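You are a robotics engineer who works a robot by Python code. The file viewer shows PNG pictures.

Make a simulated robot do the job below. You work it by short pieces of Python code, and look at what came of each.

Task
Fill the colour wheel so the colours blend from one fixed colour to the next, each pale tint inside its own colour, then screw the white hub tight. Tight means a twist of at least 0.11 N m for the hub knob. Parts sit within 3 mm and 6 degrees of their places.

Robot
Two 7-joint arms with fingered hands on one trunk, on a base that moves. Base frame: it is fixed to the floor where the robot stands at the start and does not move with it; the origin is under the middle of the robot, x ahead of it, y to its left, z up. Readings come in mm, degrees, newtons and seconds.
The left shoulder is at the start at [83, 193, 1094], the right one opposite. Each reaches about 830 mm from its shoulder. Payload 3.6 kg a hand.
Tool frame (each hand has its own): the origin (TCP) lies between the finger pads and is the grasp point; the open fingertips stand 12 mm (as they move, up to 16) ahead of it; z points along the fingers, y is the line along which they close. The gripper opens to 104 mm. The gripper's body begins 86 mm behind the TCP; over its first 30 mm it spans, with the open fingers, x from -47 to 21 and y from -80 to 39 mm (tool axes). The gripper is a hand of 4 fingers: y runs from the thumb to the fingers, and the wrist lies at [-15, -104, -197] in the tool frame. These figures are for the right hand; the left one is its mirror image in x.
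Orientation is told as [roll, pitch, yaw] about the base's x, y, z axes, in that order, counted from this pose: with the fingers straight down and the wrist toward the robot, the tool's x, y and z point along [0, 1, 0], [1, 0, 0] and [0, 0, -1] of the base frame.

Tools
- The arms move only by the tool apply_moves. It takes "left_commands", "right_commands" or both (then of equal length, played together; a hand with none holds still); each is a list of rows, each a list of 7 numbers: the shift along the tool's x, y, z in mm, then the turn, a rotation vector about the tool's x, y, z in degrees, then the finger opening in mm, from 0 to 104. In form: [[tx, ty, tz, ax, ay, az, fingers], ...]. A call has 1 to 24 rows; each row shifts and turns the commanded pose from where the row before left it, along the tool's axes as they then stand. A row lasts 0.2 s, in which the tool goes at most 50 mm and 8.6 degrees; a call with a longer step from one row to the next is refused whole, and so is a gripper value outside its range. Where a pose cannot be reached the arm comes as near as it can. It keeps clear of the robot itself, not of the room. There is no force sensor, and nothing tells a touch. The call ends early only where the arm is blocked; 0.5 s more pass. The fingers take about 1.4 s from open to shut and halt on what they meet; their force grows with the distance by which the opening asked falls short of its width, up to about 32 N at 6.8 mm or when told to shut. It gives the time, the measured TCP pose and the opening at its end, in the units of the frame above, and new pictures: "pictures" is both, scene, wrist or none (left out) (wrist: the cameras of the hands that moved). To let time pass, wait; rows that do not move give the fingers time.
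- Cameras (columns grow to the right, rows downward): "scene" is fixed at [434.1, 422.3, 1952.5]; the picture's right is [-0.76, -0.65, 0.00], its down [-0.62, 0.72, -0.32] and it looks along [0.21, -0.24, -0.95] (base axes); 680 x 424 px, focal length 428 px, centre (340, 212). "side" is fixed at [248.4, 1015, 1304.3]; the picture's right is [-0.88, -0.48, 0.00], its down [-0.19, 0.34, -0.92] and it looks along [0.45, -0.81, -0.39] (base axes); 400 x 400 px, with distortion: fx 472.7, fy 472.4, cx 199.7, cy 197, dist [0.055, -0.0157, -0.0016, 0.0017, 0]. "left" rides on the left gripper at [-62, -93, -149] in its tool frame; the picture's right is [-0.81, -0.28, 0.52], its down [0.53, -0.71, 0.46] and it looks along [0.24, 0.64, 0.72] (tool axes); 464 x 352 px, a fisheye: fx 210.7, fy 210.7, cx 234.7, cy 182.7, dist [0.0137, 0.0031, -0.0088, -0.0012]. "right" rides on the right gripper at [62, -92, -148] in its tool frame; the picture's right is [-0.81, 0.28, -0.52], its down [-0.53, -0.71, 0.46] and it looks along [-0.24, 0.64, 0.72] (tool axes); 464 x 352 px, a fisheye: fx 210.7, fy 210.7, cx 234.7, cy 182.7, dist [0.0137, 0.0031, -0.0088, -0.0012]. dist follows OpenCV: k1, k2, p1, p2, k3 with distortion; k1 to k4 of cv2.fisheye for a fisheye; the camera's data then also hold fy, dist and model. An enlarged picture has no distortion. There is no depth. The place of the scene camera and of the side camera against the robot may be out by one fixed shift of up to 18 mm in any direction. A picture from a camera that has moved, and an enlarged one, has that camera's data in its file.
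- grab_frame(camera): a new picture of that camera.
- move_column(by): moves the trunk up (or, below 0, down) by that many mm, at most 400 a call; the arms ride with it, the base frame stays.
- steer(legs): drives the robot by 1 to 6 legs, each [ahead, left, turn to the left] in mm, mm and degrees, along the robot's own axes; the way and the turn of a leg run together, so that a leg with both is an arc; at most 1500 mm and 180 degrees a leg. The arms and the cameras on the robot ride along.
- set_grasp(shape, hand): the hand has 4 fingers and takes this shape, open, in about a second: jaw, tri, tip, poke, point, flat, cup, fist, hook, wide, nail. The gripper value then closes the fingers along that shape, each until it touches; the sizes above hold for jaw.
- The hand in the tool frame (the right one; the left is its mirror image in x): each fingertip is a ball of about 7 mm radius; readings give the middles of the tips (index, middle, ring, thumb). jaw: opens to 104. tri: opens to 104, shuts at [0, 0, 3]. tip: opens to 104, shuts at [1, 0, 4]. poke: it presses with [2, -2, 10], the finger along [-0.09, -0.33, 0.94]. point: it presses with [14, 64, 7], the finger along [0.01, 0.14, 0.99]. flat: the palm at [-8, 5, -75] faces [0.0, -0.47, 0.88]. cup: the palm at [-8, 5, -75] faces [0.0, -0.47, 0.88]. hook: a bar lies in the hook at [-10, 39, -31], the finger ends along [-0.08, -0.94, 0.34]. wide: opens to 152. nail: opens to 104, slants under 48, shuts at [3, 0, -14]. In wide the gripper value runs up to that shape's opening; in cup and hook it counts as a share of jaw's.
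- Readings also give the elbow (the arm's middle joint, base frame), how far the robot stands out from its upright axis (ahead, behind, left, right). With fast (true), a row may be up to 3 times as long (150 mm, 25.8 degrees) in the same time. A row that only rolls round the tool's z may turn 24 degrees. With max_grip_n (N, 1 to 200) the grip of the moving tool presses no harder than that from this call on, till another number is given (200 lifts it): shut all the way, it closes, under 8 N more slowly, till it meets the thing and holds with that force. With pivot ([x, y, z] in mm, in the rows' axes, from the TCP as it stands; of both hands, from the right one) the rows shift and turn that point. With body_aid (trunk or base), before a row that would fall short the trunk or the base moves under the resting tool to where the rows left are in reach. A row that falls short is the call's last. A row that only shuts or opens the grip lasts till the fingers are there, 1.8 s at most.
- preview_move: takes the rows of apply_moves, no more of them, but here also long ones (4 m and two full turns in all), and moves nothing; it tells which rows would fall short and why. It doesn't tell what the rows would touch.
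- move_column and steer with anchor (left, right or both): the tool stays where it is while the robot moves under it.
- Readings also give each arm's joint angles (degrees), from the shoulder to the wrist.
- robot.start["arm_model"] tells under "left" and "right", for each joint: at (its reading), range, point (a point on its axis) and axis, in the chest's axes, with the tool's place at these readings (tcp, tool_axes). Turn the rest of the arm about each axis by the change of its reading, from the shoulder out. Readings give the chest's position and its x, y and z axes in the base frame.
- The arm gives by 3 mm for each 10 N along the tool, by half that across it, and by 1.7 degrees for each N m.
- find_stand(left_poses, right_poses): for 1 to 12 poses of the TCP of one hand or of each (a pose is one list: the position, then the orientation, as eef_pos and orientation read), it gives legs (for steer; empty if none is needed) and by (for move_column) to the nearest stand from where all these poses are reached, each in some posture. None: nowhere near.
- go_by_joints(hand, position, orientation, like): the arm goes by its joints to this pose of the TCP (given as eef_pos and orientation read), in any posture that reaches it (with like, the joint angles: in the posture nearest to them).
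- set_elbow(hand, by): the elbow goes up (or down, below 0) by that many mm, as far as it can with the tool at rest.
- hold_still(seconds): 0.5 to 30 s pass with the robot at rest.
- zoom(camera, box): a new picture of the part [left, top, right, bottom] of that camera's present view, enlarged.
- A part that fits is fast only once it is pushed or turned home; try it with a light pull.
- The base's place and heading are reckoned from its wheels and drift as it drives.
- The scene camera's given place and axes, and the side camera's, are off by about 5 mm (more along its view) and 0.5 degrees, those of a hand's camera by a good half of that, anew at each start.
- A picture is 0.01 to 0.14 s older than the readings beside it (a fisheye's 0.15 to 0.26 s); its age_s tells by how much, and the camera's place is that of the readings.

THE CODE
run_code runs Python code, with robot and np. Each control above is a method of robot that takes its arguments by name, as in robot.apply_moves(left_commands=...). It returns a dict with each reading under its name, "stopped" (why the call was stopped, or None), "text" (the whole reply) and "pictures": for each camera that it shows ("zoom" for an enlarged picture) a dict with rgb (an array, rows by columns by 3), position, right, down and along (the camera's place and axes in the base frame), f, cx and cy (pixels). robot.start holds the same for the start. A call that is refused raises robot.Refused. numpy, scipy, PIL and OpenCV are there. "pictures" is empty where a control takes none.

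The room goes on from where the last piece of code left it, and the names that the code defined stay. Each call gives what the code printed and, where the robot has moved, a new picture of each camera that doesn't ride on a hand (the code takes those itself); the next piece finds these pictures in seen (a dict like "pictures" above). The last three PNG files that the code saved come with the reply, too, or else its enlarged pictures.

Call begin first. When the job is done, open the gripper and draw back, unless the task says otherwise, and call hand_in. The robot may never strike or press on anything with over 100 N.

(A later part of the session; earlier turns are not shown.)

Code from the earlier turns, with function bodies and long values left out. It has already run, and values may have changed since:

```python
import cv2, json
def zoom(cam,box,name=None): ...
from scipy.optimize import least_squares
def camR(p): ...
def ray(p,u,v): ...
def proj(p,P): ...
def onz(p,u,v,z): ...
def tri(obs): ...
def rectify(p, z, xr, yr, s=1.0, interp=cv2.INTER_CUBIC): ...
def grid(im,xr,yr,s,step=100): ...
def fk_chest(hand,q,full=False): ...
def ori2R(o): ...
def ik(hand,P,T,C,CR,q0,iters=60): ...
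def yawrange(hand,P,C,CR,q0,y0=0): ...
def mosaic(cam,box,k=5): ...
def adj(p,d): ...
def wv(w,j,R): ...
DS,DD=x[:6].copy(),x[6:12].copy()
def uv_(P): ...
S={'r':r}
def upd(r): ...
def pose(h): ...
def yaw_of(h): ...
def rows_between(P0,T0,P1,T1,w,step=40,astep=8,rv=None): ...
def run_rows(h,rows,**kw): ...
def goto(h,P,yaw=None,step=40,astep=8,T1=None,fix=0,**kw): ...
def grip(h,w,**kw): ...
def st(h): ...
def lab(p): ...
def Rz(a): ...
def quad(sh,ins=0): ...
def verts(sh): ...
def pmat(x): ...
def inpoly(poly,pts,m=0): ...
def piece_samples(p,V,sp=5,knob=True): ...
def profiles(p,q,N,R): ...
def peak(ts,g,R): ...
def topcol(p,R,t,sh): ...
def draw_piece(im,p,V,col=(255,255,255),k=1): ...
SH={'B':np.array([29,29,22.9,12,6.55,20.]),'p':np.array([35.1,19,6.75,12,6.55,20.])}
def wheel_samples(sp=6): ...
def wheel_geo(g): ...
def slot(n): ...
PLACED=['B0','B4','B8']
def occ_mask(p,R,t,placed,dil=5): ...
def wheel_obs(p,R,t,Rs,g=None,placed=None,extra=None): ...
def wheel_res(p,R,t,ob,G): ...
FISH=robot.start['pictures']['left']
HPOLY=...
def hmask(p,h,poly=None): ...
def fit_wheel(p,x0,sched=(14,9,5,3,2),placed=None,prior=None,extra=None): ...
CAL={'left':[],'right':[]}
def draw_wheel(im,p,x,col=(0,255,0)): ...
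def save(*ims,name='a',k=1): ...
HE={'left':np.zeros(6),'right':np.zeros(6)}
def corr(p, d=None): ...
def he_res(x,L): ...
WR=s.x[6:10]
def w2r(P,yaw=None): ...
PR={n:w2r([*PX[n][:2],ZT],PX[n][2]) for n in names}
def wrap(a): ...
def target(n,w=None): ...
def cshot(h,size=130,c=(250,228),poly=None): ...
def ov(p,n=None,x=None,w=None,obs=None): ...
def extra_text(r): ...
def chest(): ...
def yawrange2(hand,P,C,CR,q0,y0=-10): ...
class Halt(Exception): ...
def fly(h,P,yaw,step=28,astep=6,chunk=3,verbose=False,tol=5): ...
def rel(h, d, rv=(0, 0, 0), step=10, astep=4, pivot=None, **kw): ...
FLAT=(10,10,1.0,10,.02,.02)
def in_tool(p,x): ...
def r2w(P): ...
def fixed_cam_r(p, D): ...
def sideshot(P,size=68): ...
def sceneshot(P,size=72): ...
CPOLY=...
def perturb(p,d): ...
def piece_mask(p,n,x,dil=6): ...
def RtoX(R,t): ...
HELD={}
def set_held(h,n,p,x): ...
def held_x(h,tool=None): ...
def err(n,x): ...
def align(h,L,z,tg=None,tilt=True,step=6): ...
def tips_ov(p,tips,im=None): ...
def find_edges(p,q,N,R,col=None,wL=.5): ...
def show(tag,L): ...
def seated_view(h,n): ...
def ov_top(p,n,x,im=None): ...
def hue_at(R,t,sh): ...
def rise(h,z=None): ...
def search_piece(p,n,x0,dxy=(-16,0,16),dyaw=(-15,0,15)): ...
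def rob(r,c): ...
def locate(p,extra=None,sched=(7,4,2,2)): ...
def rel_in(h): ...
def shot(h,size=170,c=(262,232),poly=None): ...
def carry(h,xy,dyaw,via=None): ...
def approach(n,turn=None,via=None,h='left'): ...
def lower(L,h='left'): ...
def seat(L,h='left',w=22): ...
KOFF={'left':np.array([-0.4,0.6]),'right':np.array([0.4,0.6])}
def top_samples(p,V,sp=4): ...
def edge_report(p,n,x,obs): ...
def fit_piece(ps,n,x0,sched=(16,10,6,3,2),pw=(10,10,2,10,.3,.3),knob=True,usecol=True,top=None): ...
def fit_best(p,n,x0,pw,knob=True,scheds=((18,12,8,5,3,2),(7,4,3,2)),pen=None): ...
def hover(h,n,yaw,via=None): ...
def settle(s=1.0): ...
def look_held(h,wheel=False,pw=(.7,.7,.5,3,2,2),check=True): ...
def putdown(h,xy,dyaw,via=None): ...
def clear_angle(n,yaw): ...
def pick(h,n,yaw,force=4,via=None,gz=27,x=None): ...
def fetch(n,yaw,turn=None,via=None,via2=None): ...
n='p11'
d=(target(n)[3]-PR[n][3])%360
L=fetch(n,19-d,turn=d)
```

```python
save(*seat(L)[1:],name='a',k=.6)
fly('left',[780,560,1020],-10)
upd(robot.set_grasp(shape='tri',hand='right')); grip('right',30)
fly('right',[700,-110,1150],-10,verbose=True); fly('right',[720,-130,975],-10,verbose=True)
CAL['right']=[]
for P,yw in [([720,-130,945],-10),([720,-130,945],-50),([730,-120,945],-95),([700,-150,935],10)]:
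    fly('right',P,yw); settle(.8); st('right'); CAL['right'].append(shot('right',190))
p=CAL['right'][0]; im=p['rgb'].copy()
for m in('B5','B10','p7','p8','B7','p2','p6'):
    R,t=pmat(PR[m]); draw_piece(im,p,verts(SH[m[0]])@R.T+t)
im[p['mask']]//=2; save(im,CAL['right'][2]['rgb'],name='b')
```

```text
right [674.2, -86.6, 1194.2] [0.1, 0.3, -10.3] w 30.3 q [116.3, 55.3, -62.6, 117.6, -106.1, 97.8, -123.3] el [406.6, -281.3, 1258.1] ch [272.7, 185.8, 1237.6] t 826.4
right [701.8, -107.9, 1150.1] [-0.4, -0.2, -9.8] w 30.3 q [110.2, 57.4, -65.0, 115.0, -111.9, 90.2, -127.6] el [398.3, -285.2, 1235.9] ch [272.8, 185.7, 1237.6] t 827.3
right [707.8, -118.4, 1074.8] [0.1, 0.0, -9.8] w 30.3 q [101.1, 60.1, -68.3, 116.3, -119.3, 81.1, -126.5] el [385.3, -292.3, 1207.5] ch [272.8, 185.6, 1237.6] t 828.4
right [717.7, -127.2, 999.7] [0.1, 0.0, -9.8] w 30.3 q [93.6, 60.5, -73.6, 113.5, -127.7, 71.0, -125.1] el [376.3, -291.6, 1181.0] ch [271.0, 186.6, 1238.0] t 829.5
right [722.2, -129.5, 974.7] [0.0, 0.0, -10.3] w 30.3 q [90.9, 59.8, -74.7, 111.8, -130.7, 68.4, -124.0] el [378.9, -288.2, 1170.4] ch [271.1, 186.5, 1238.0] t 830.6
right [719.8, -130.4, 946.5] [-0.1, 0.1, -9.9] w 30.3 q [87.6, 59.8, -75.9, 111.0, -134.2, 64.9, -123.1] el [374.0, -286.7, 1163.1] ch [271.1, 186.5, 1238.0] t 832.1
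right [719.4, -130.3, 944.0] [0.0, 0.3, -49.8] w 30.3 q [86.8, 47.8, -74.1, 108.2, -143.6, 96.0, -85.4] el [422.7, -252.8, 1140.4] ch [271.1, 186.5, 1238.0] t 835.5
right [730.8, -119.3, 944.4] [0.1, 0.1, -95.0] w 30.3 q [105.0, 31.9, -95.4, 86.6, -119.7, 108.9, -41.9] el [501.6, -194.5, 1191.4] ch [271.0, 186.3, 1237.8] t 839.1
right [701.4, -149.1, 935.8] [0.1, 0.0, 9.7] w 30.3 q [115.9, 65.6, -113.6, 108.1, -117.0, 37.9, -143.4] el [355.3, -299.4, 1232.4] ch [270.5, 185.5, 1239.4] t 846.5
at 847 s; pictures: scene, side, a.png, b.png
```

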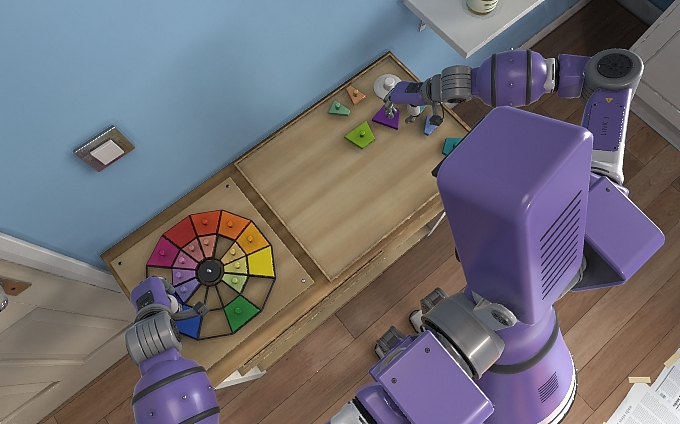

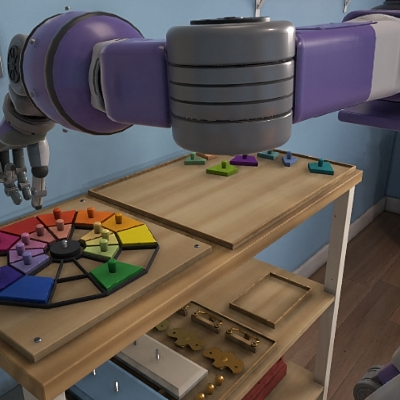

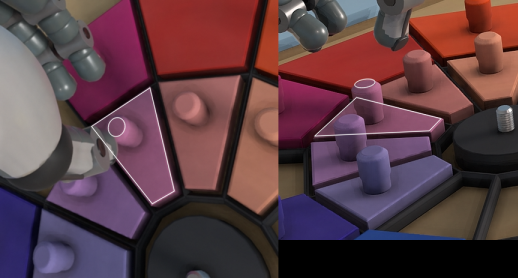

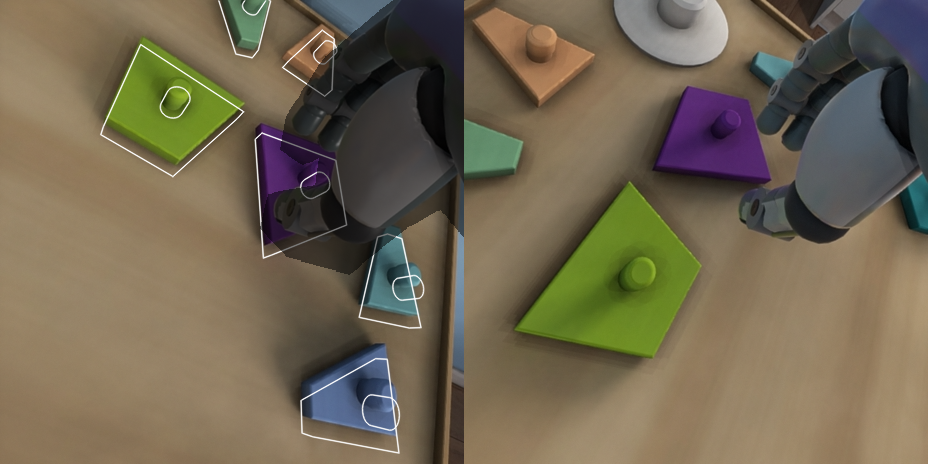

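```python
rem=['B5','B10','p7','p8','p6','B7']; V_=CAL['right']
for p in V_: lab(p)
xk=np.r_[np.zeros(6),np.concatenate([PR[m][[0,1,3]] for m in rem]),np.zeros(3*len(V_))]; xk0=xk.copy()
def cams_(x): return [perturb(corr(p,x[:6]),np.r_[x[6+3*len(rem)+3*i:][:3],0,0,0]) for i,p in enumerate(V_)]
def vv(x,k): a=x[6+3*k:9+3*k]; R,t=pmat([a[0],a[1],866.6,a[2]]); return verts(SH[rem[k][0]])@R.T+t,R,t
for R_ in(20,14,9,5,3,2):
    cs=cams_(xk); obs=[]
    for i,p in enumerate(cs):
        for k,m in enumerate(rem):
            V,R,t=vv(xk,k)
            if ((V-p['position'])@p['along']).min()<40: continue
            u=proj(p,V[:4].mean(0))[0]
            if u.min()<0 or u.max()>464: continue
            col=topcol(p,R,t,SH[m[0]])
            if col is None: continue
            I,J,s_,N,isk,q=piece_samples(p,V,4,False); e,ok,b=find_edges(p,q,N,R_,col)
            if ok.sum()>10: obs.append((i,k,I[ok],J[ok],s_[ok,None],N[ok],e[ok]))
    def data(x):
        cs=cams_(x); e=[]
        for i,k,I,J,s_,N,E in obs:
            uv=proj(cs[i],vv(x,k)[0]); e.append(((uv[I]*(1-s_)+uv[J]*s_-E)*N).sum(1))
        return np.concatenate(e)
    sg=np.r_[[4]*3,[.4]*3,[2,2,1.]*len(rem),[.5]*(3*len(V_))]
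    s=least_squares(lambda x: np.r_[rob(data(x),max(.6,R_/2.5))*.3,(x-xk0)/sg],xk,max_nfev=10); xk=s.x
    e=np.abs(data(xk)); print(R_,xk[:6],len(e),np.median(e),(e<.8).mean())
print((xk-xk0)[6:].reshape(-1,3))
HE['right']=xk[:6].copy()
for k,m in enumerate(rem): PR[m][[0,1,3]]=xk[6+3*k:9+3*k]
pz=cshot('right',110,(238,218)); pl=cshot('left',110,(238,218))
save(tips_ov(pz,S['r']['right_fingertips']),tips_ov(pl,S['r']['left_fingertips'])[:,::-1],k=.8)
```

```text
20 [-0.77  4.36 -2.44  0.08  0.01  0.14] 808 0.36330028262455905 0.900990099009901
14 [-1.28  4.55 -2.5   0.14  0.12  0.03] 830 0.3402242199623025 0.9313253012048193
9 [-1.21  4.41 -2.41  0.11  0.1   0.05] 837 0.334517435498627 0.951015531660693
5 [-1.13  4.24 -2.32  0.07  0.08  0.06] 842 0.32187546141487194 0.9596199524940617
3 [-1.13  4.14 -2.37  0.06  0.08  0.06] 847 0.3252102460841696 0.9433293978748524
2 [-1.19  3.85 -2.52  0.01  0.1   0.03] 846 0.30317691354469317 0.9078014184397163
[[ 1.28  0.65  0.09]
 [ 1.29  1.11  0.15]
 [ 1.48  1.62  0.05]
 [ 1.73  1.86 -0.14]
 [ 0.64  0.82  0.05]
 [ 0.    0.    0.  ]
 [-0.5  -0.41 -0.17]
 [-0.21 -0.61  0.4 ]
 [ 0.38 -0.01 -0.19]
 [-0.07  0.65 -0.05]]
at 847 s; pictures: a.png
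```

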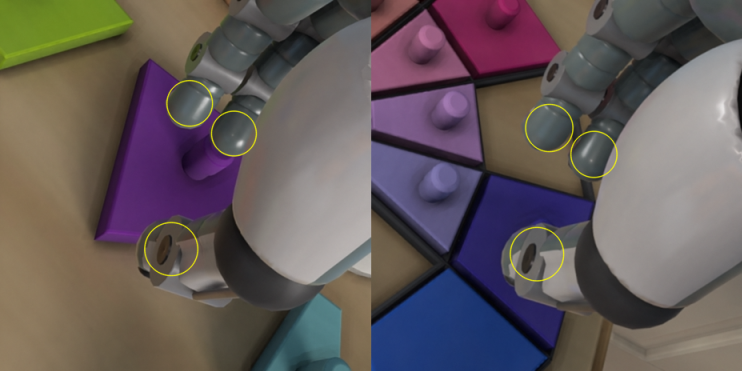

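```python
def hmask(p,h,poly=None):
    m=np.zeros((352*2,464*2),np.uint8); pl=np.array(HPOLY if poly is None else poly,float)
    if h=='right':
        pl[:,0]=2*234.7-pl[:,0]; cv2.fillPoly(m,[((pl+[1,-2.5])*2).astype(np.int32)],1); pl=pl+[1.4,-5]
    cv2.fillPoly(m,[(pl*2).astype(np.int32)],1)
    H,W=p['rgb'].shape[:2]; u,v=np.meshgrid((np.arange(W)-p['cx'])/p['f'],(np.arange(H)-p['cy'])/p['f'])
    f=dict(FISH); f.update(position=np.zeros(3),right=[1,0,0],down=[0,1,0],along=[0,0,1])
    uv=(proj(f,np.c_[u.ravel(),v.ravel(),np.ones(u.size)])*2).astype(np.float32)
    return cv2.remap(m,uv[:,0].reshape(H,W),uv[:,1].reshape(H,W),cv2.INTER_NEAREST)>0
ims=[]
L=pick('right','B5',-75); ims.append(ov(L['p'],'B5',L['x'],None,L['obs'])); ims.append(putdown('right',[785,135],85)); st('right')
L=pick('right','B10',0); ims.append(putdown('right',[685,165],-60)); st('right')
save(*ims,k=.6)
```

```text
B5 hover [-0.17 -0.86 -1.77  0.06] (133, 0.1, 0.87)
  around [-0.07  1.14  4.53] (96, 0.1, 1.0)
  held [757.93 -64.71 896.   -15.16   2.24   0.72] (115, 0.06, 0.97) [0.25 0.36 2.88] 6.7 [  9.4   7.9  -8.6   9.6   0.4 -12.7]
  put B5 [780.78 135.76 866.75  66.92] [0.16 3.2  0.15 0.49] (123, 0.15, 0.86)
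right [781.6, 133.9, 974.3] [-0.1, 0.0, 10.1] w 31.0 q [115.5, 19.9, -105.1, 96.2, -123.7, 58.2, -110.5] el [538.9, -142.4, 1242.8] ch [270.6, 186.1, 1238.6] t 881.5
B10 hover [ 0.25 -0.43  0.01  0.01] (128, 0.08, 0.94)
  around [ 0.52 -0.72  3.54] (111, 0.06, 0.96)
  held [ 738.85 -164.81  894.93  105.6    -1.2     0.02] (130, 0.04, 0.98) [-0.07 -1.2   4.59] 4.3 [  9.5   6.2  -8.8   8.5  -0.2 -13.6]
  put B10 [683.   164.57 866.01  44.32] [-1.17  0.34 -0.59 -0.02] (143, 0.09, 0.97)
right [684.8, 164.6, 975.6] [-0.1, 0.0, -60.2] w 28.2 q [115.8, -1.3, -104.0, 95.1, -108.4, 106.4, -34.9] el [564.9, -31.2, 1243.9] ch [270.5, 186.4, 1236.9] t 912.5
at 912 s; pictures: scene, side, a.png
```

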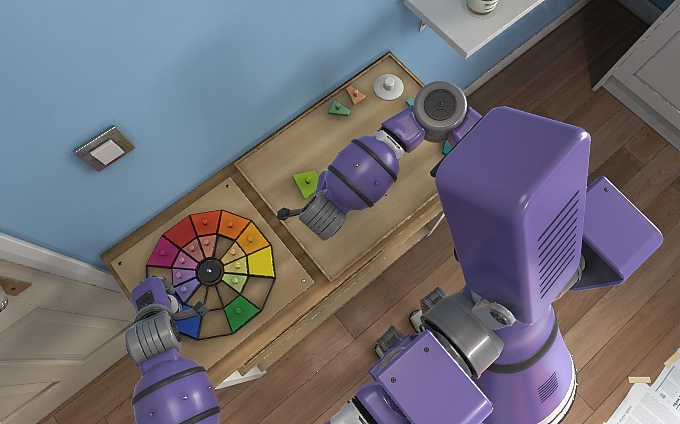

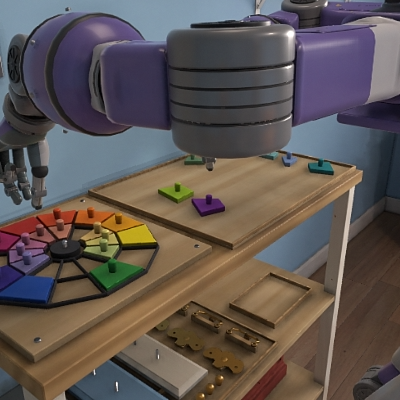

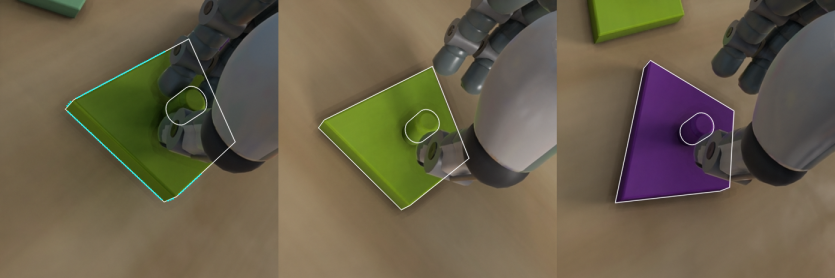

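```python
ims=[]
L=pick('right','B7',10,via=[(690,-50,-10)]); st('right'); ims.append(putdown('right',[620,80],-35,via=[(660,-80,-5)])); st('right')
L=pick('right','p2',-70,via=[(760,-60,-40)]); st('right'); ims.append(ov(L['p'],'p2',L['x'],None,L['obs'])); ims.append(putdown('right',[790,40],95)); st('right')
L=pick('right','p6',-60); st('right'); ims.append(putdown('right',[710,35],85)); st('right')
save(*ims,k=.6)
```

```text
B7 hover [1.81 1.36 0.6  0.04] (118, 0.05, 0.98)
  around [0.42 0.58 4.74] (94, 0.03, 0.97)
  held [ 539.06 -201.28  893.57 -157.49    0.19    0.29] (128, 0.03, 0.96) [-0.4  -0.51  4.73] 5.0 [  9.1   7.4  -7.9   8.9  -0.2 -13.3]
right [540.4, -200.8, 922.2] [-0.4, 0.3, 10.1] w 5.0 q [118.6, 97.8, -121.8, 127.9, -119.4, 36.2, -159.6] el [182.0, -309.1, 1219.3] ch [268.6, 186.6, 1243.7] t 927.9
  put B7 [617.15  79.71 866.09 167.6 ] [-0.79 -0.61 -0.51 -1.97] (143, 0.06, 0.94)
right [621.0, 81.2, 975.3] [0.4, -0.1, -25.0] w 29.1 q [110.3, 27.4, -102.4, 132.7, -131.8, 100.3, -59.6] el [515.8, -176.4, 1220.2] ch [269.9, 185.3, 1242.2] t 946.3
p2 hover [-0.05  2.1  -1.05 -2.05] (74, 0.17, 0.99)
  around [-0.03  0.41  3.58] (54, 0.26, 0.94)
  held [ 852.67 -155.72  896.39  167.74    0.59    0.96] (61, 0.2, 0.9) [-1.02  0.36  3.65] 4.8 [  9.2   9.3  -8.9   9.7  -0.1 -12.7]
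right [855.7, -155.4, 922.9] [0.4, -0.1, -70.0] w 4.8 q [103.9, 19.9, -99.7, 51.7, -126.0, 79.3, -79.7] el [533.1, -137.3, 1187.2] ch [269.9, 185.3, 1242.2] t 960.5
  put p2 [790.82  39.89 865.75 -96.14] [ 0.57 -0.87 -0.85 -1.4 ] (85, 0.23, 0.87)
right [790.8, 40.0, 977.3] [0.3, 0.1, 24.9] w 27.2 q [111.4, 35.0, -101.2, 93.5, -109.7, 45.7, -147.3] el [494.2, -210.6, 1228.1] ch [269.7, 186.6, 1243.1] t 979.5
p6 hover [-0.6  -0.43 -1.39  0.34] (77, 0.16, 0.9)
  around [-0.05  0.85  4.98] (48, 0.52, 0.79)
  held [865.68 -91.5  894.87  20.89  -0.59   1.82] (49, 0.08, 0.98) [0.07 1.77 3.56] 4.0 [  8.7   8.8  -9.2  10.4  -1.2 -11.6]
right [866.8, -90.0, 921.2] [0.0, -0.1, -59.8] w 4.0 q [103.7, 15.3, -100.3, 54.1, -126.9, 77.9, -82.3] el [542.3, -117.2, 1188.8] ch [269.8, 186.6, 1243.1] t 993.7
  put p6 [710.12  33.01 865.41 104.27] [ 0.55 -0.99 -1.19 -1.55] (72, 0.14, 0.93)
right [710.5, 32.8, 974.2] [-0.1, -0.1, 25.2] w 29.2 q [115.1, 45.6, -105.8, 114.7, -120.1, 47.9, -133.6] el [454.5, -248.0, 1239.4] ch [270.4, 186.5, 1241.2] t 1012.5
at 1012 s; pictures: scene, side, a.png
```

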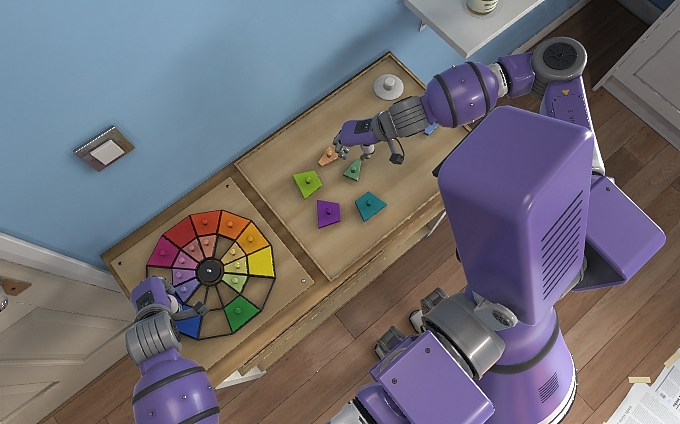

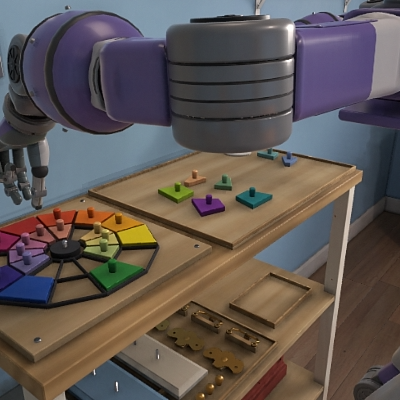

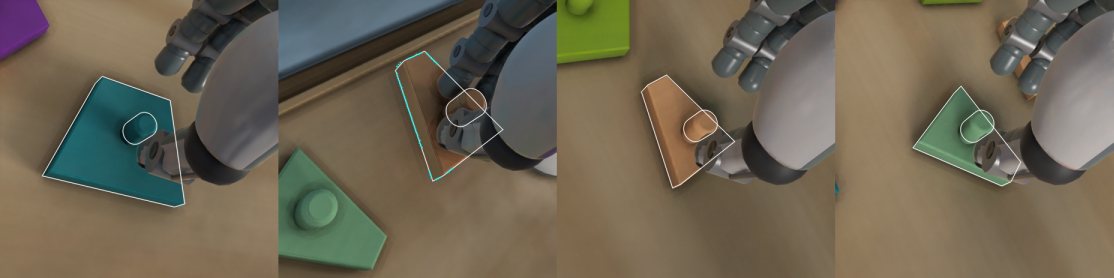

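```python
ims=[]
L=pick('right','p7',-20); st('right'); ims.append(putdown('right',[640,-20],-35)); st('right')
L=pick('right','p8',0); st('right'); ims.append(putdown('right',[725,-45],-92)); st('right')
HUB=w2r([814.76,-237.64,878]); print(HUB)
fly('right',[790,-200,975],-50); settle(); ph=cshot('right',130,(262,200)); ims.append(ph['rgb']); st('right')
fly('right',[660,-180,1030],-10); st('right')
save(*ims,k=.7)
for m in PR:
    if m not in PLACED: print(m,PR[m],round(wrap(target(m)[3]-PR[m][3])))
```

```text
p7 hover [-0.12  0.15  0.82  0.12] (88, 0.14, 0.92)
  around [0.15 0.78 4.82] (58, 0.07, 0.86)
  held [ 699.4  -240.38  895.33 -178.26   -0.58    2.23] (59, 0.05, 0.97) [1.97 2.61 3.92] 5.0 [  9.2  12.7  -8.6   8.6   0.2 -10.4]
right [698.3, -241.7, 923.0] [0.1, -0.1, -20.0] w 5.0 q [110.2, 69.0, -109.2, 103.4, -130.7, 47.7, -116.0] el [335.8, -304.2, 1219.7] ch [271.0, 186.5, 1239.9] t 1026.1
  put p7 [638.87 -19.62 866.5  147.67] [-1.73 -0.   -0.1   0.76] (89, 0.12, 0.92)
right [638.2, -19.2, 976.1] [0.1, -0.2, -55.1] w 28.1 q [116.9, 35.4, -108.5, 126.3, -121.6, 102.3, -43.7] el [490.2, -213.9, 1248.9] ch [270.2, 186.9, 1241.5] t 1042.8
p8 hover [-0.55  0.31 -0.04  0.2 ] (81, 0.13, 0.98)
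  around [1.01 0.66 2.67] (61, 0.08, 0.95)
  held [ 632.6  -224.59  896.66  -83.92   -0.16   -1.17] (68, 0.11, 0.93) [-1.1  -0.56  4.03] 2.1 [  9.3   5.6  -8.    9.8   0.8 -12. ]
right [634.9, -220.9, 924.7] [0.2, 0.2, -0.3] w 2.1 q [117.6, 80.3, -119.1, 113.6, -122.8, 36.9, -140.2] el [275.1, -317.8, 1233.1] ch [269.6, 186.5, 1244.0] t 1056.2
  put p8 [ 720.61  -45.75  865.91 -176.73] [ 0.08 -1.17 -0.69 -0.58] (88, 0.09, 0.88)
right [724.7, -45.4, 976.2] [-0.2, 0.2, -92.3] w 31.3 q [120.7, 21.5, -112.2, 89.8, -100.9, 102.6, -31.8] el [534.5, -148.6, 1261.4] ch [272.5, 185.7, 1235.8] t 1075.4
[ 801.9  -245.32  866.24]
right [789.6, -199.9, 975.5] [-0.3, 0.0, -50.2] w 31.3 q [123.8, 42.4, -118.3, 86.7, -119.3, 69.0, -85.6] el [462.8, -240.4, 1266.4] ch [272.3, 185.5, 1235.8] t 1079.6
right [660.5, -179.9, 1029.6] [0.0, 0.2, -9.9] w 31.3 q [137.1, 74.3, -119.2, 121.2, -116.4, 58.2, -125.2] el [306.6, -316.4, 1262.6] ch [271.7, 186.2, 1238.9] t 1082.5
p6 [710.12  33.01 866.3  104.27] 65
p2 [790.82  39.89 866.3  -96.14] 25
B10 [683.   164.57 866.3   44.32] 5
p7 [638.87 -19.62 866.3  147.67] -8
p8 [ 720.61  -45.75  866.3  -176.73] -74
B7 [617.15  79.71 866.3  167.6 ] -28
B5 [780.78 135.76 866.3   66.92] 132
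at 1082 s; pictures: scene, side, a.png
```

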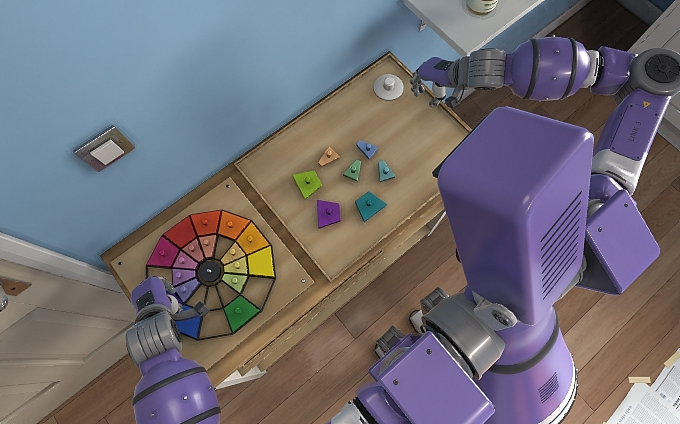

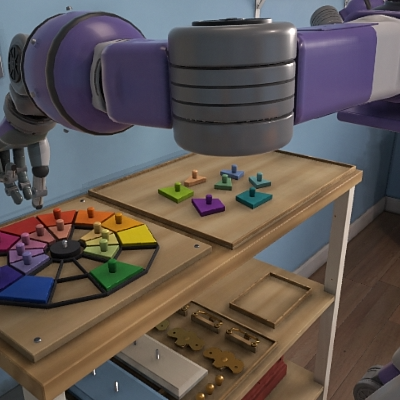

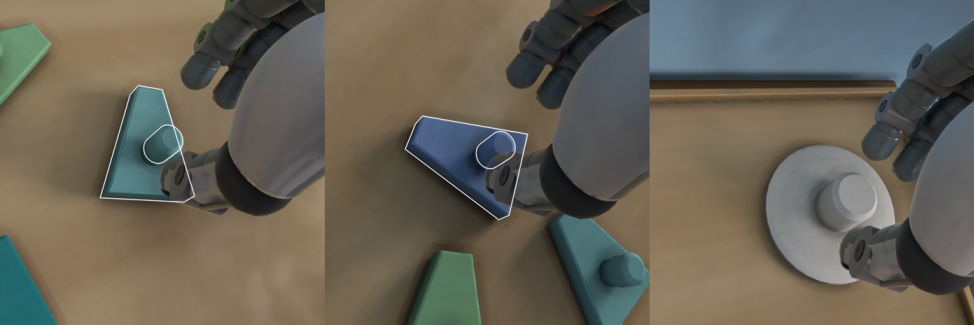

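```python
fly('right',[570,-350,1030],-30); st('right')
L=fetch('B10',-10,via=[(760,400,-10)]); save(*seat(L),name='a',k=.6)
L=fetch('B7',-20); st('left')
```

```text
right [569.8, -349.3, 1029.1] [0.0, 0.1, -30.0] w 30.9 q [137.1, 99.3, -111.5, 115.0, -115.3, 64.7, -139.7] el [185.6, -311.2, 1207.8] ch [273.3, 185.5, 1235.9] t 1085.6
B10 planned place yaw -5 clear angle 21
B10 hover [ 0.21 -0.29  0.83  0.05] (117, 0.19, 0.97)
  around [ 0.45 -0.04  3.22] (89, 0.09, 0.93)
  held [682.4  164.66 896.48  42.55   0.06   2.41] (120, 0.06, 0.97) [-0.78  0.16  3.56] 2.9 [ -9.2   9.4   8.   10.1   1.1 -12.2]
  place yaw -3
  over err [-0.69 -3.13 28.77  1.28 -1.95  1.16] (121, 0.08, 0.98) (27, 0.19, 1.0) tool [-1.21 -0.04  3.09] d [ 0.72  0.06 -0.27]
  z16 err [-0.94 -0.2  15.6   0.2  -0.79  0.2 ] (120, 0.07, 0.97) (23, 0.19, 0.78) tool [-1.1  -0.15  2.87] d [-1.19 -0.81  0.81]
  z10 err [-0.47  0.23 10.12 -0.24  0.4  -0.05] (120, 0.09, 0.97) (21, 0.14, 0.81) tool [-1.19 -0.1   2.84] d [ 0.05 -0.34  0.21]
B7 planned place yaw -48 clear angle 90
B7 hover [ 0.75 -1.56  0.34 -0.18] (154, 0.13, 0.92)
  around [-0.16  0.11  3.46] (131, 0.05, 0.95)
Traceback (most recent call last):
  File "code61", line 4, in <module>
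    L=fetch('B7',-20); st('left')
  File "code50", line 19, in fetch
    L=pick('left',n,yaw,via=via); L=approach(n,turn=d,via=via2); L=lower(L)
  File "code50", line 12, in pick
    if S['r'][h+'_width']<0.8: raise Halt('fingers shut on nothing')
                               ^^^^^^^^^^^^^^^^^^^^^^^^^^^^^^^^^^^^^
Halt: fingers shut on nothing
at 1136 s; pictures: scene, side, b.png, a.png
```

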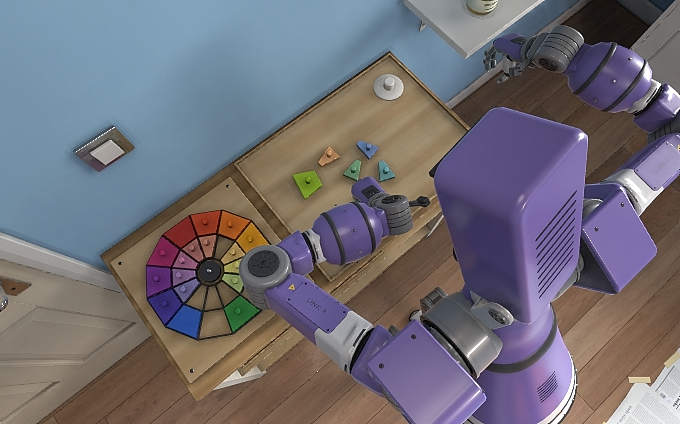

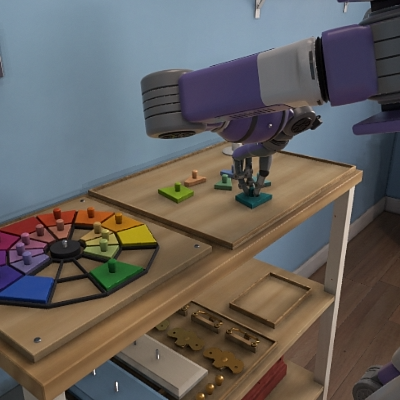

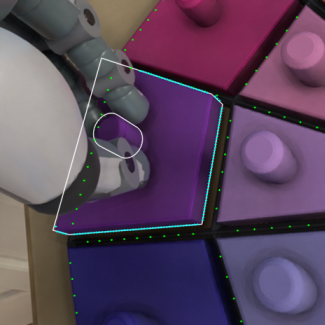

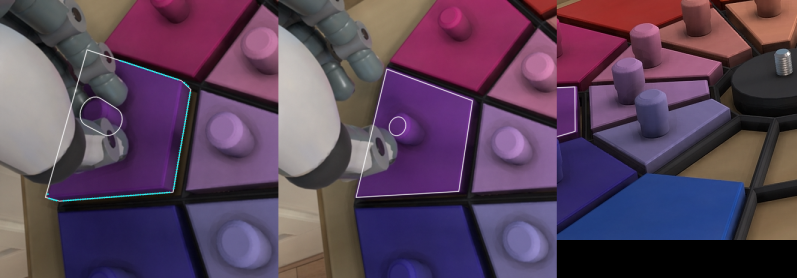

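```python
n='B7'; print(S['r']['left_width'],S['r']['left_fingertips']); L=look_held('left',check=False); print(L['x'],L['q'],L['it'])
pz=cshot('left',70,(238,218),CPOLY); zs=sideshot(L['x'][:3]+[0,0,25])
save(ov(L['p'],n,L['x']),pz['rgb'],zs['rgb'],k=.8)
```

```text
0.1 [[-8.3, 9.9, 3.0], [7.6, 11.4, 5.4], [24.5, -6.8, -62.2], [1.0, -9.3, 3.4]]
[619.28  77.63 866.65 166.42  -0.03   0.91] (134, 0.06, 0.98) [-0.41  1.67  3.65]
at 1136 s; pictures: a.png
```

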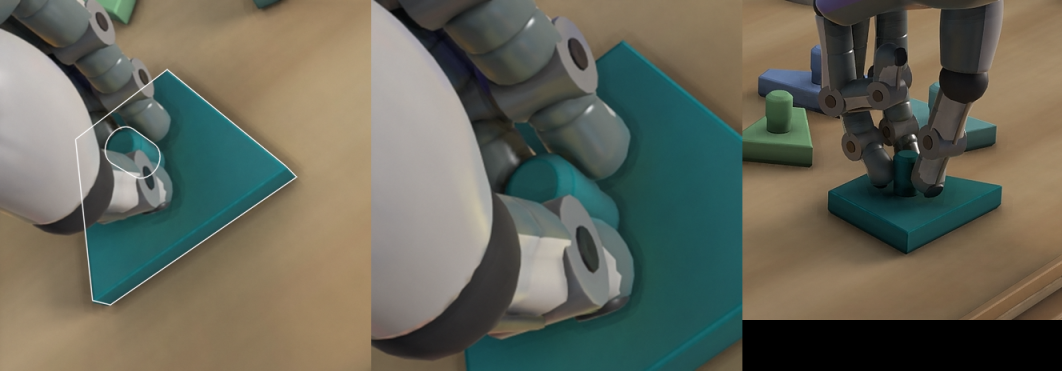

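```python
def gap(h): f=np.array(S['r'][h+'_fingertips']); return (f[0,1]+f[1,1])/2-f[3,1]
def pick(h,n,yaw,force=4,via=None,gz=27,x=None):
    if x is None: x=hover(h,n,yaw,via)
    P,T=S['hv'][0]['tool']; goal=x[:3]+[0,0,gz]-T[:,:2]@KOFF[h]
    rel(h,[goal[0]-P[0],goal[1]-P[1],-10]); rel(h,[0,0,goal[2]-P[2]+10],step=8); settle(.6)
    p1=cshot(h,125,(255,228)); x1,o,q=fit_best(p1,n,x[:4],FLAT,scheds=((10,6,3,2),)); it=in_tool(p1,x1)[0]; print('  around',it,q)
    if q[2]<.7 or np.linalg.norm(x1[:3]-x[:3])>4: save(p1['rgb'],ov(p1,n,x1,obs=o[0]),name='bad'); raise Halt('doubtful before closing')
    dv=np.r_[it[:2]-KOFF[h],it[2]-(gz-23)]
    if np.linalg.norm(dv)>0.8: P,T=pose(h); rel(h,T@dv); it=it-dv
    T=p1['tool'][1]; R,t=pmat(x1); HELD[h]=(n,T.T@R,it-T.T@R@[0,0,23])
    grip(h,0,max_grip_n=force); settle(.8)
    if gap(h)<16: raise Halt('fingers shut on nothing')
    rel(h,[0,0,9],step=3); rel(h,[0,0,20],step=7); settle(.8)
    L=look_held(h); print('  held',L['x'],L['q'],L['it'],round(gap(h),1)); return L
rel('left',[0,0,9],step=3); rel('left',[0,0,20],step=7); settle(.8); L=look_held('left'); print(L['x'],L['it'])
L=approach(n); L=lower(L); save(*seat(L),name='a',k=.6)
L=fetch('B5',-95,turn=132); st('left')
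```

```text
[619.27  79.1  896.68 169.29  -0.77   1.72] [-0.    1.97  4.1 ]
  place yaw -50
near a joint limit 2.9 [109.   96.6 -96.8  99.1 116.2 -52.  -48.7]
  over err [ 1.01 -1.97 28.5  -0.59 -1.81  0.77] (134, 0.04, 0.98) (74, 0.13, 0.99) tool [-0.05  1.69  3.54] d [-0.73  0.31 -0.95]
  z16 err [-1.39 -0.51 16.08 -0.36  1.65  3.42] (135, 0.06, 0.97) (58, 0.11, 1.0) tool [-0.2   2.43  3.61] d [ 0.45  0.78 -0.47]
  z10 err [-0.89  0.74 10.26  0.17  0.12  0.83] (135, 0.04, 0.97) (70, 0.1, 1.0) tool [-0.25  2.31  3.82] d [-0.55 -0.49 -0.69]
  z9.5 err [ 0.9  -0.25  9.5   2.13 -0.75 -2.16] (136, 0.05, 0.97) (69, 0.13, 0.97) tool [-0.56  1.87  3.58] d [ 0.13  1.35 -0.71]
  z9.5 err [-0.06 -1.07  8.69  0.45 -0.32 -0.87] (136, 0.05, 0.98) (64, 0.16, 0.98) tool [-0.59  1.81  3.62] d [-0.3   0.81  0.41]
  z9.5 err [-0.03  0.67 10.41 -0.14  0.18  0.1 ] (136, 0.06, 0.98) (60, 0.14, 0.98) tool [-0.61  1.75  3.51] d [-1.55 -0.13 -0.07]
B5 planned place yaw 37 clear angle 87
B5 hover [ 0.5  -1.41  0.35 -0.11] (148, 0.15, 0.95)
  around [1.03 0.49 3.83] (102, 0.07, 0.95)
  held [781.94 133.89 896.49  69.73   0.88  -0.25] (132, 0.05, 0.98) [-0.44  1.65  4.18] 21.0
  place yaw 34
  over err [ 1.53  0.66 29.24  0.43  0.    0.79] (133, 0.06, 0.98) (48, 0.14, 1.0) tool [-0.68  1.25  4.21] d [-0.56  0.09  0.14]
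  z16 err [-1.15 -0.18 15.57 -0.04 -0.29  0.16] (133, 0.04, 0.98) (48, 0.15, 0.98) tool [-0.65  1.16  4.08] d [-0.64  0.3   0.12]
  z10 err [ 0.24 -0.4  10.15 -0.1  -0.19 -0.12] (133, 0.05, 0.98) (50, 0.12, 1.0) tool [-0.64  1.18  3.97] d [1.02 0.1  1.04]
left [690.4, 430.6, 910.0] [-0.4, -1.1, 34.0] w 4.2 q [105.3, 73.4, -109.7, 133.5, 33.3, -86.5, 114.9] el [491.3, 636.7, 1204.5] ch [272.6, 185.4, 1232.8] t 1194.3
at 1194 s; pictures: scene, side, a.png, b.png
```

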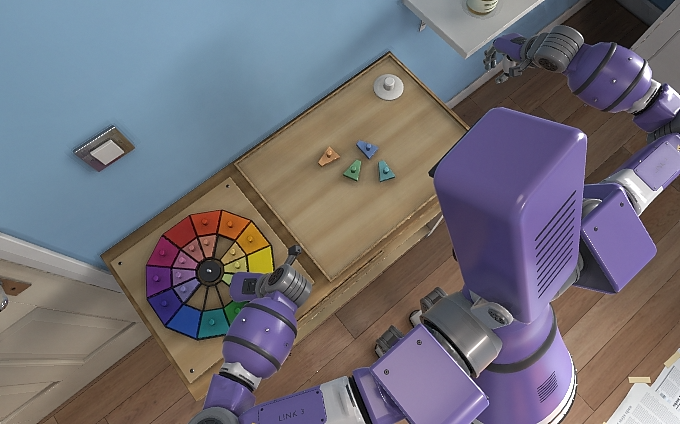

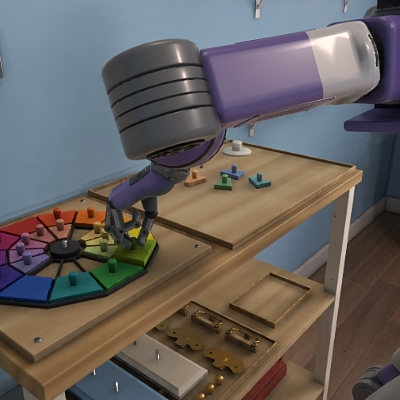

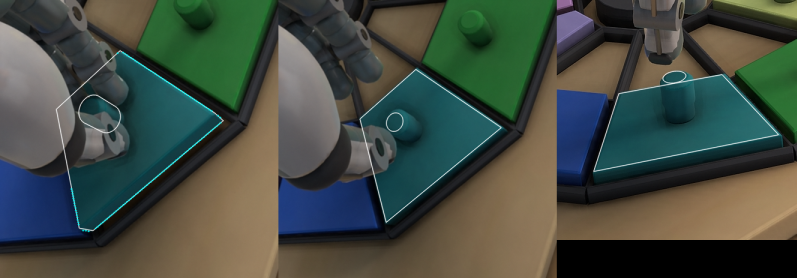

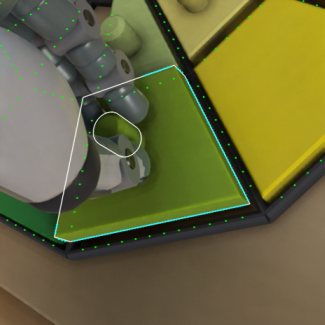

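```python
save(*seat(L)[1:],name='a',k=.6)
L=fetch('p2',-85,via=[(760,300,-10)]); st('left'); save(L['p']['rgb'],ov(L['p'],'p2',L['x'],WR,L['obs']),name='b',k=.9)
```

```text
p2 planned place yaw -60 clear angle 64
p2 hover [-1.48  0.77  0.68 -0.3 ] (107, 0.15, 0.91)
  around [-0.49  0.35  3.95] (77, 0.12, 0.86)
  held [790.73  39.81 895.79 -95.45  -0.33  -0.09] (76, 0.11, 0.99) [0.47 0.45 3.79] 21.1
  place yaw -60
  over err [ 1.15 -3.33 29.28 -0.5  -0.09  0.12] (76, 0.11, 1.0) (18, 0.08, 1.0) tool [0.64 0.73 3.42] d [-0.5  -0.83 -0.45]
  z16 err [ 0.55  0.17 16.57 -0.01 -0.32 -0.13] (76, 0.08, 1.0) (9, 0.14, 1.0) tool [0.56 0.62 3.29] d [ 0.1  -1.02 -0.12]
  z10 err [-0.53 -0.03  8.41  0.44  1.15  0.64] (75, 0.14, 1.0) (11, 0.1, 1.0) tool [0.43 1.01 3.21] d [-0.17  0.31 -0.06]
left [831.3, 407.0, 907.3] [0.1, 0.4, -59.7] w 3.9 q [98.7, 63.4, -92.1, 79.6, 112.8, -45.5, -46.4] el [532.6, 602.7, 1180.6] ch [273.6, 184.8, 1232.3] t 1230.8
at 1231 s; pictures: scene, side, a.png, b.png
```

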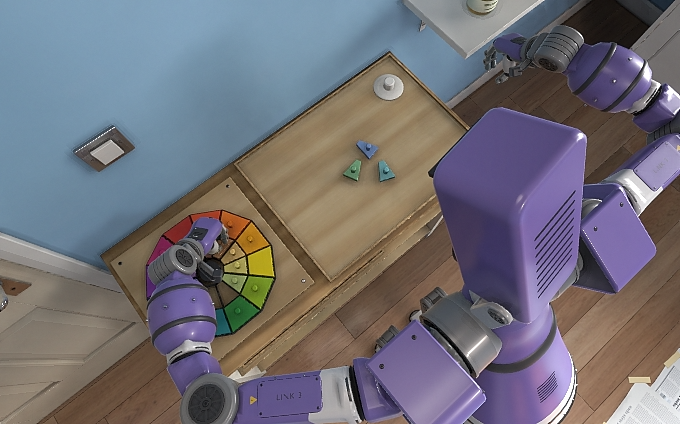

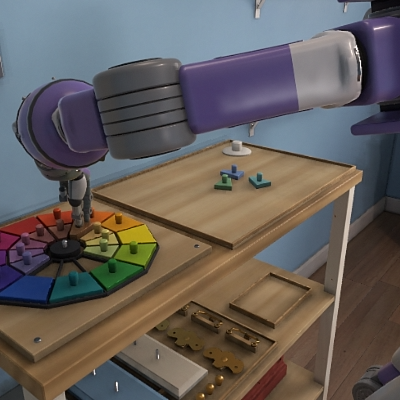

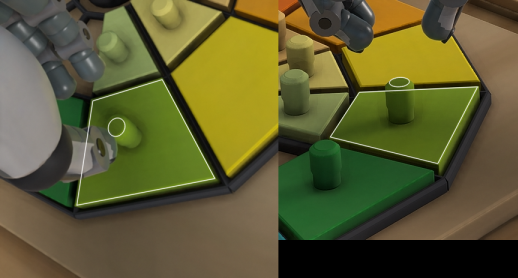

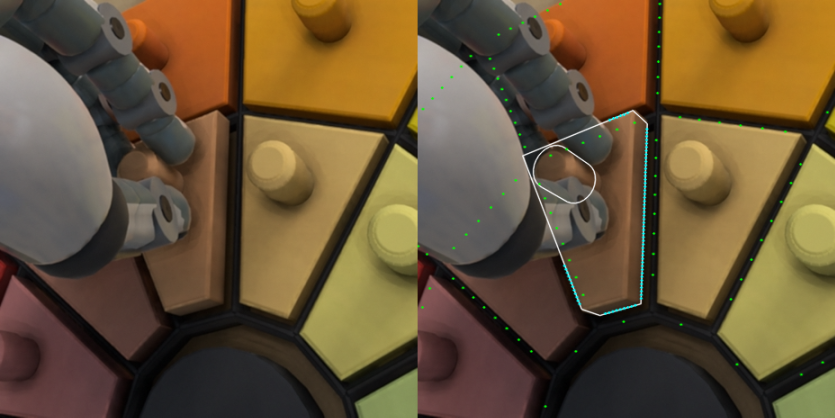

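```python
save(*seat(L)[1:],name='a',k=.6)
L=fetch('p8',-8); st('left')
```

```text
p8 planned place yaw -82 clear angle 86
p8 hover [ 0.18 -1.18  3.75 -0.2 ] (92, 0.14, 0.8)
  around [-1.36 -1.44  1.27] (50, 0.06, 0.98)
  held [ 719.42  -47.35  899.16 -173.81    0.95   -1.24] (65, 0.05, 0.95) [ 0.18 -0.63  3.94] 20.4
  place yaw -84
  over err [ 2.67 -1.24 27.32  2.15  1.22 -1.79] (65, 0.05, 0.95) (93, 0.23, 0.95) tool [ 0.36 -0.53  3.54] d [-1.04  0.24  0.31]
  z16 err [-0.05 -0.03 16.47  0.32 -0.59 -0.98] (65, 0.07, 0.95) (77, 0.27, 0.91) tool [ 0.17 -0.77  3.3 ] d [ 0.69 -0.33  0.01]
  z10 err [-0.13 -0.21 10.46 -0.19 -0.93 -0.31] (64, 0.06, 0.97) (77, 0.27, 0.94) tool [ 0.17 -0.98  3.2 ] d [-0.08 -0.71  0.07]
left [784.5, 541.5, 910.6] [-2.5, -0.5, -86.7] w 4.9 q [89.6, 64.0, -77.9, 52.0, 125.5, -81.4, -95.7] el [523.0, 609.1, 1168.9] ch [273.5, 184.3, 1235.7] t 1269.3
at 1269 s; pictures: scene, side, a.png, b.png
```

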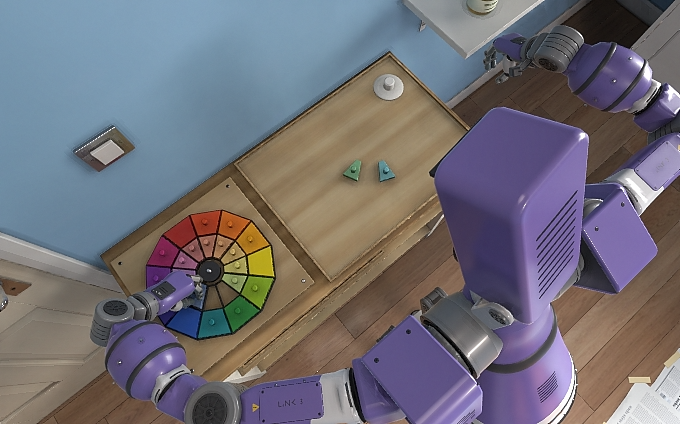

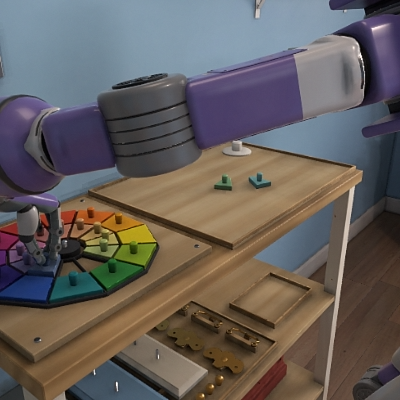

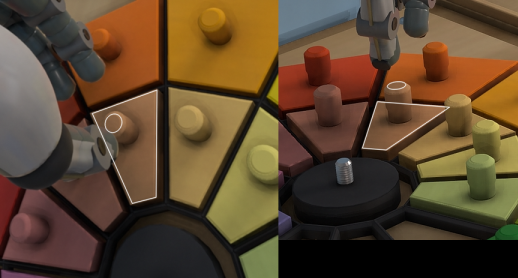

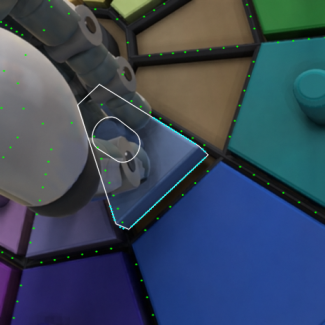

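```python
i1=seat(L)[1:]
L=fetch('p6',-75); i2=seat(L)[1:]; save(*i1,*i2,name='a',k=.6)
L=fetch('p7',-32); st('left')
```

```text
p6 planned place yaw -10 clear angle 76
p6 hover [-0.68  0.39  1.68 -0.18] (94, 0.16, 0.93)
  around [ 0.28 -0.52  3.33] (53, 0.09, 0.91)
  held [709.06  36.68 897.62 106.06   0.14   1.89] (71, 0.07, 0.96) [ 0.24 -1.82  3.97] 21.4
  place yaw -12
  over err [-3.9  -1.7  28.22  0.27 -1.36  3.2 ] (71, 0.06, 0.96) (48, 0.07, 1.0) tool [ 0.08 -1.71  3.65] d [-0.45 -0.7   0.64]
  z16 err [ 0.55  0.49 16.39 -0.21  0.16 -0.13] (72, 0.06, 0.94) (43, 0.05, 1.0) tool [ 0.02 -1.82  3.48] d [-0.79  1.56 -0.09]
  z10 err [-0.07 -0.06  9.8   0.14 -0.26 -0.64] (71, 0.09, 0.96) (44, 0.07, 1.0) tool [ 0.21 -1.93  3.38] d [-0.48 -0.55 -0.24]
p7 planned place yaw -40 clear angle 75
p7 hover [ 1.61 -2.03  1.89  0.25] (90, 0.09, 0.93)
  around [-0.47 -0.3   2.95] (54, 0.06, 0.98)
  held [639.13 -20.2  898.8  146.41  -1.79  -1.14] (68, 0.04, 0.96) [ 1.02 -1.15  3.98] 20.5
  place yaw -39
  over err [ 0.71 -0.43 26.48  2.36 -1.17 -1.81] (68, 0.06, 0.96) (44, 0.28, 0.66) tool [ 1.33 -1.28  3.65] d [-0.8  -0.17 -1.54]
  z16 err [-0.21  1.01 18.67 -0.04 -0.5  -0.28] (68, 0.06, 0.96) (45, 0.1, 1.0) tool [ 1.3  -1.52  3.44] d [ 0.25 -0.36  0.51]
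  z10 err [-0.17 -0.3   9.93 -0.48 -1.51 -1.07] (67, 0.09, 0.96) (44, 0.14, 0.95) tool [ 1.49 -1.65  3.48] d [-0.08 -0.25 -0.02]
left [753.7, 518.9, 908.1] [-0.4, 2.7, -41.4] w 3.4 q [84.7, 85.5, -81.3, 96.1, 103.6, -40.0, -30.4] el [427.6, 666.5, 1203.7] ch [273.7, 185.9, 1233.8] t 1345.8
at 1346 s; pictures: scene, side, a.png, b.png
```

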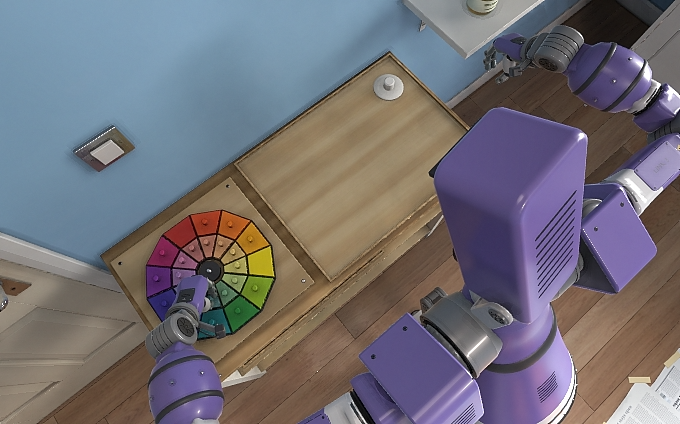

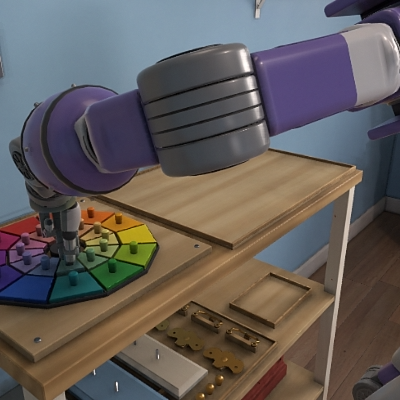

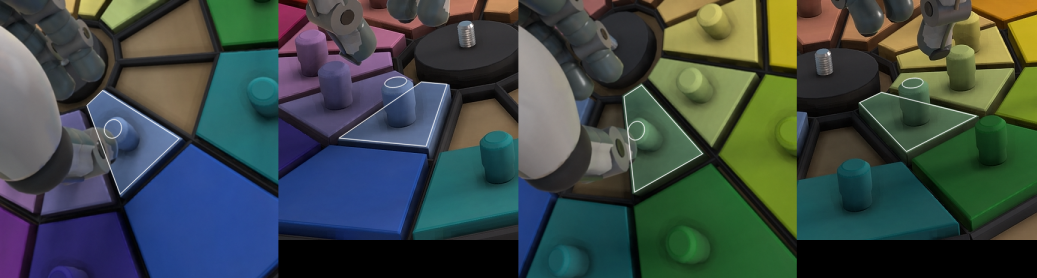

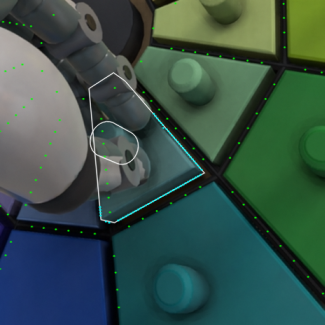

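```python
i1=seat(L)[1:]
fly('left',[760,420,1000],-30); fly('left',[740,150,1000],-20); settle()
def wheel_check(k1=5):
    a=fixed_cam_r(mosaic('scene',[140,204,280,344],k1),DS); b=fixed_cam_r(mosaic('side',[0,198,170,316],k1),DD)
    ia=a['rgb'].copy(); ib=b['rgb'].copy()
    for m in PLACED:
        if m in('B0','B4','B8'): continue
        ia=ov_top(a,m,target(m),ia); ib=ov_top(b,m,target(m),ib)
    return a,b,ia,ib
wa,wb,ia,ib=wheel_check(); save(ia,name='a',k=1.3); save(wb['rgb'],name='b',k=1.2); print(len(PLACED))
```

```text
24
at 1361 s; pictures: scene, side, a.png, b.png
```

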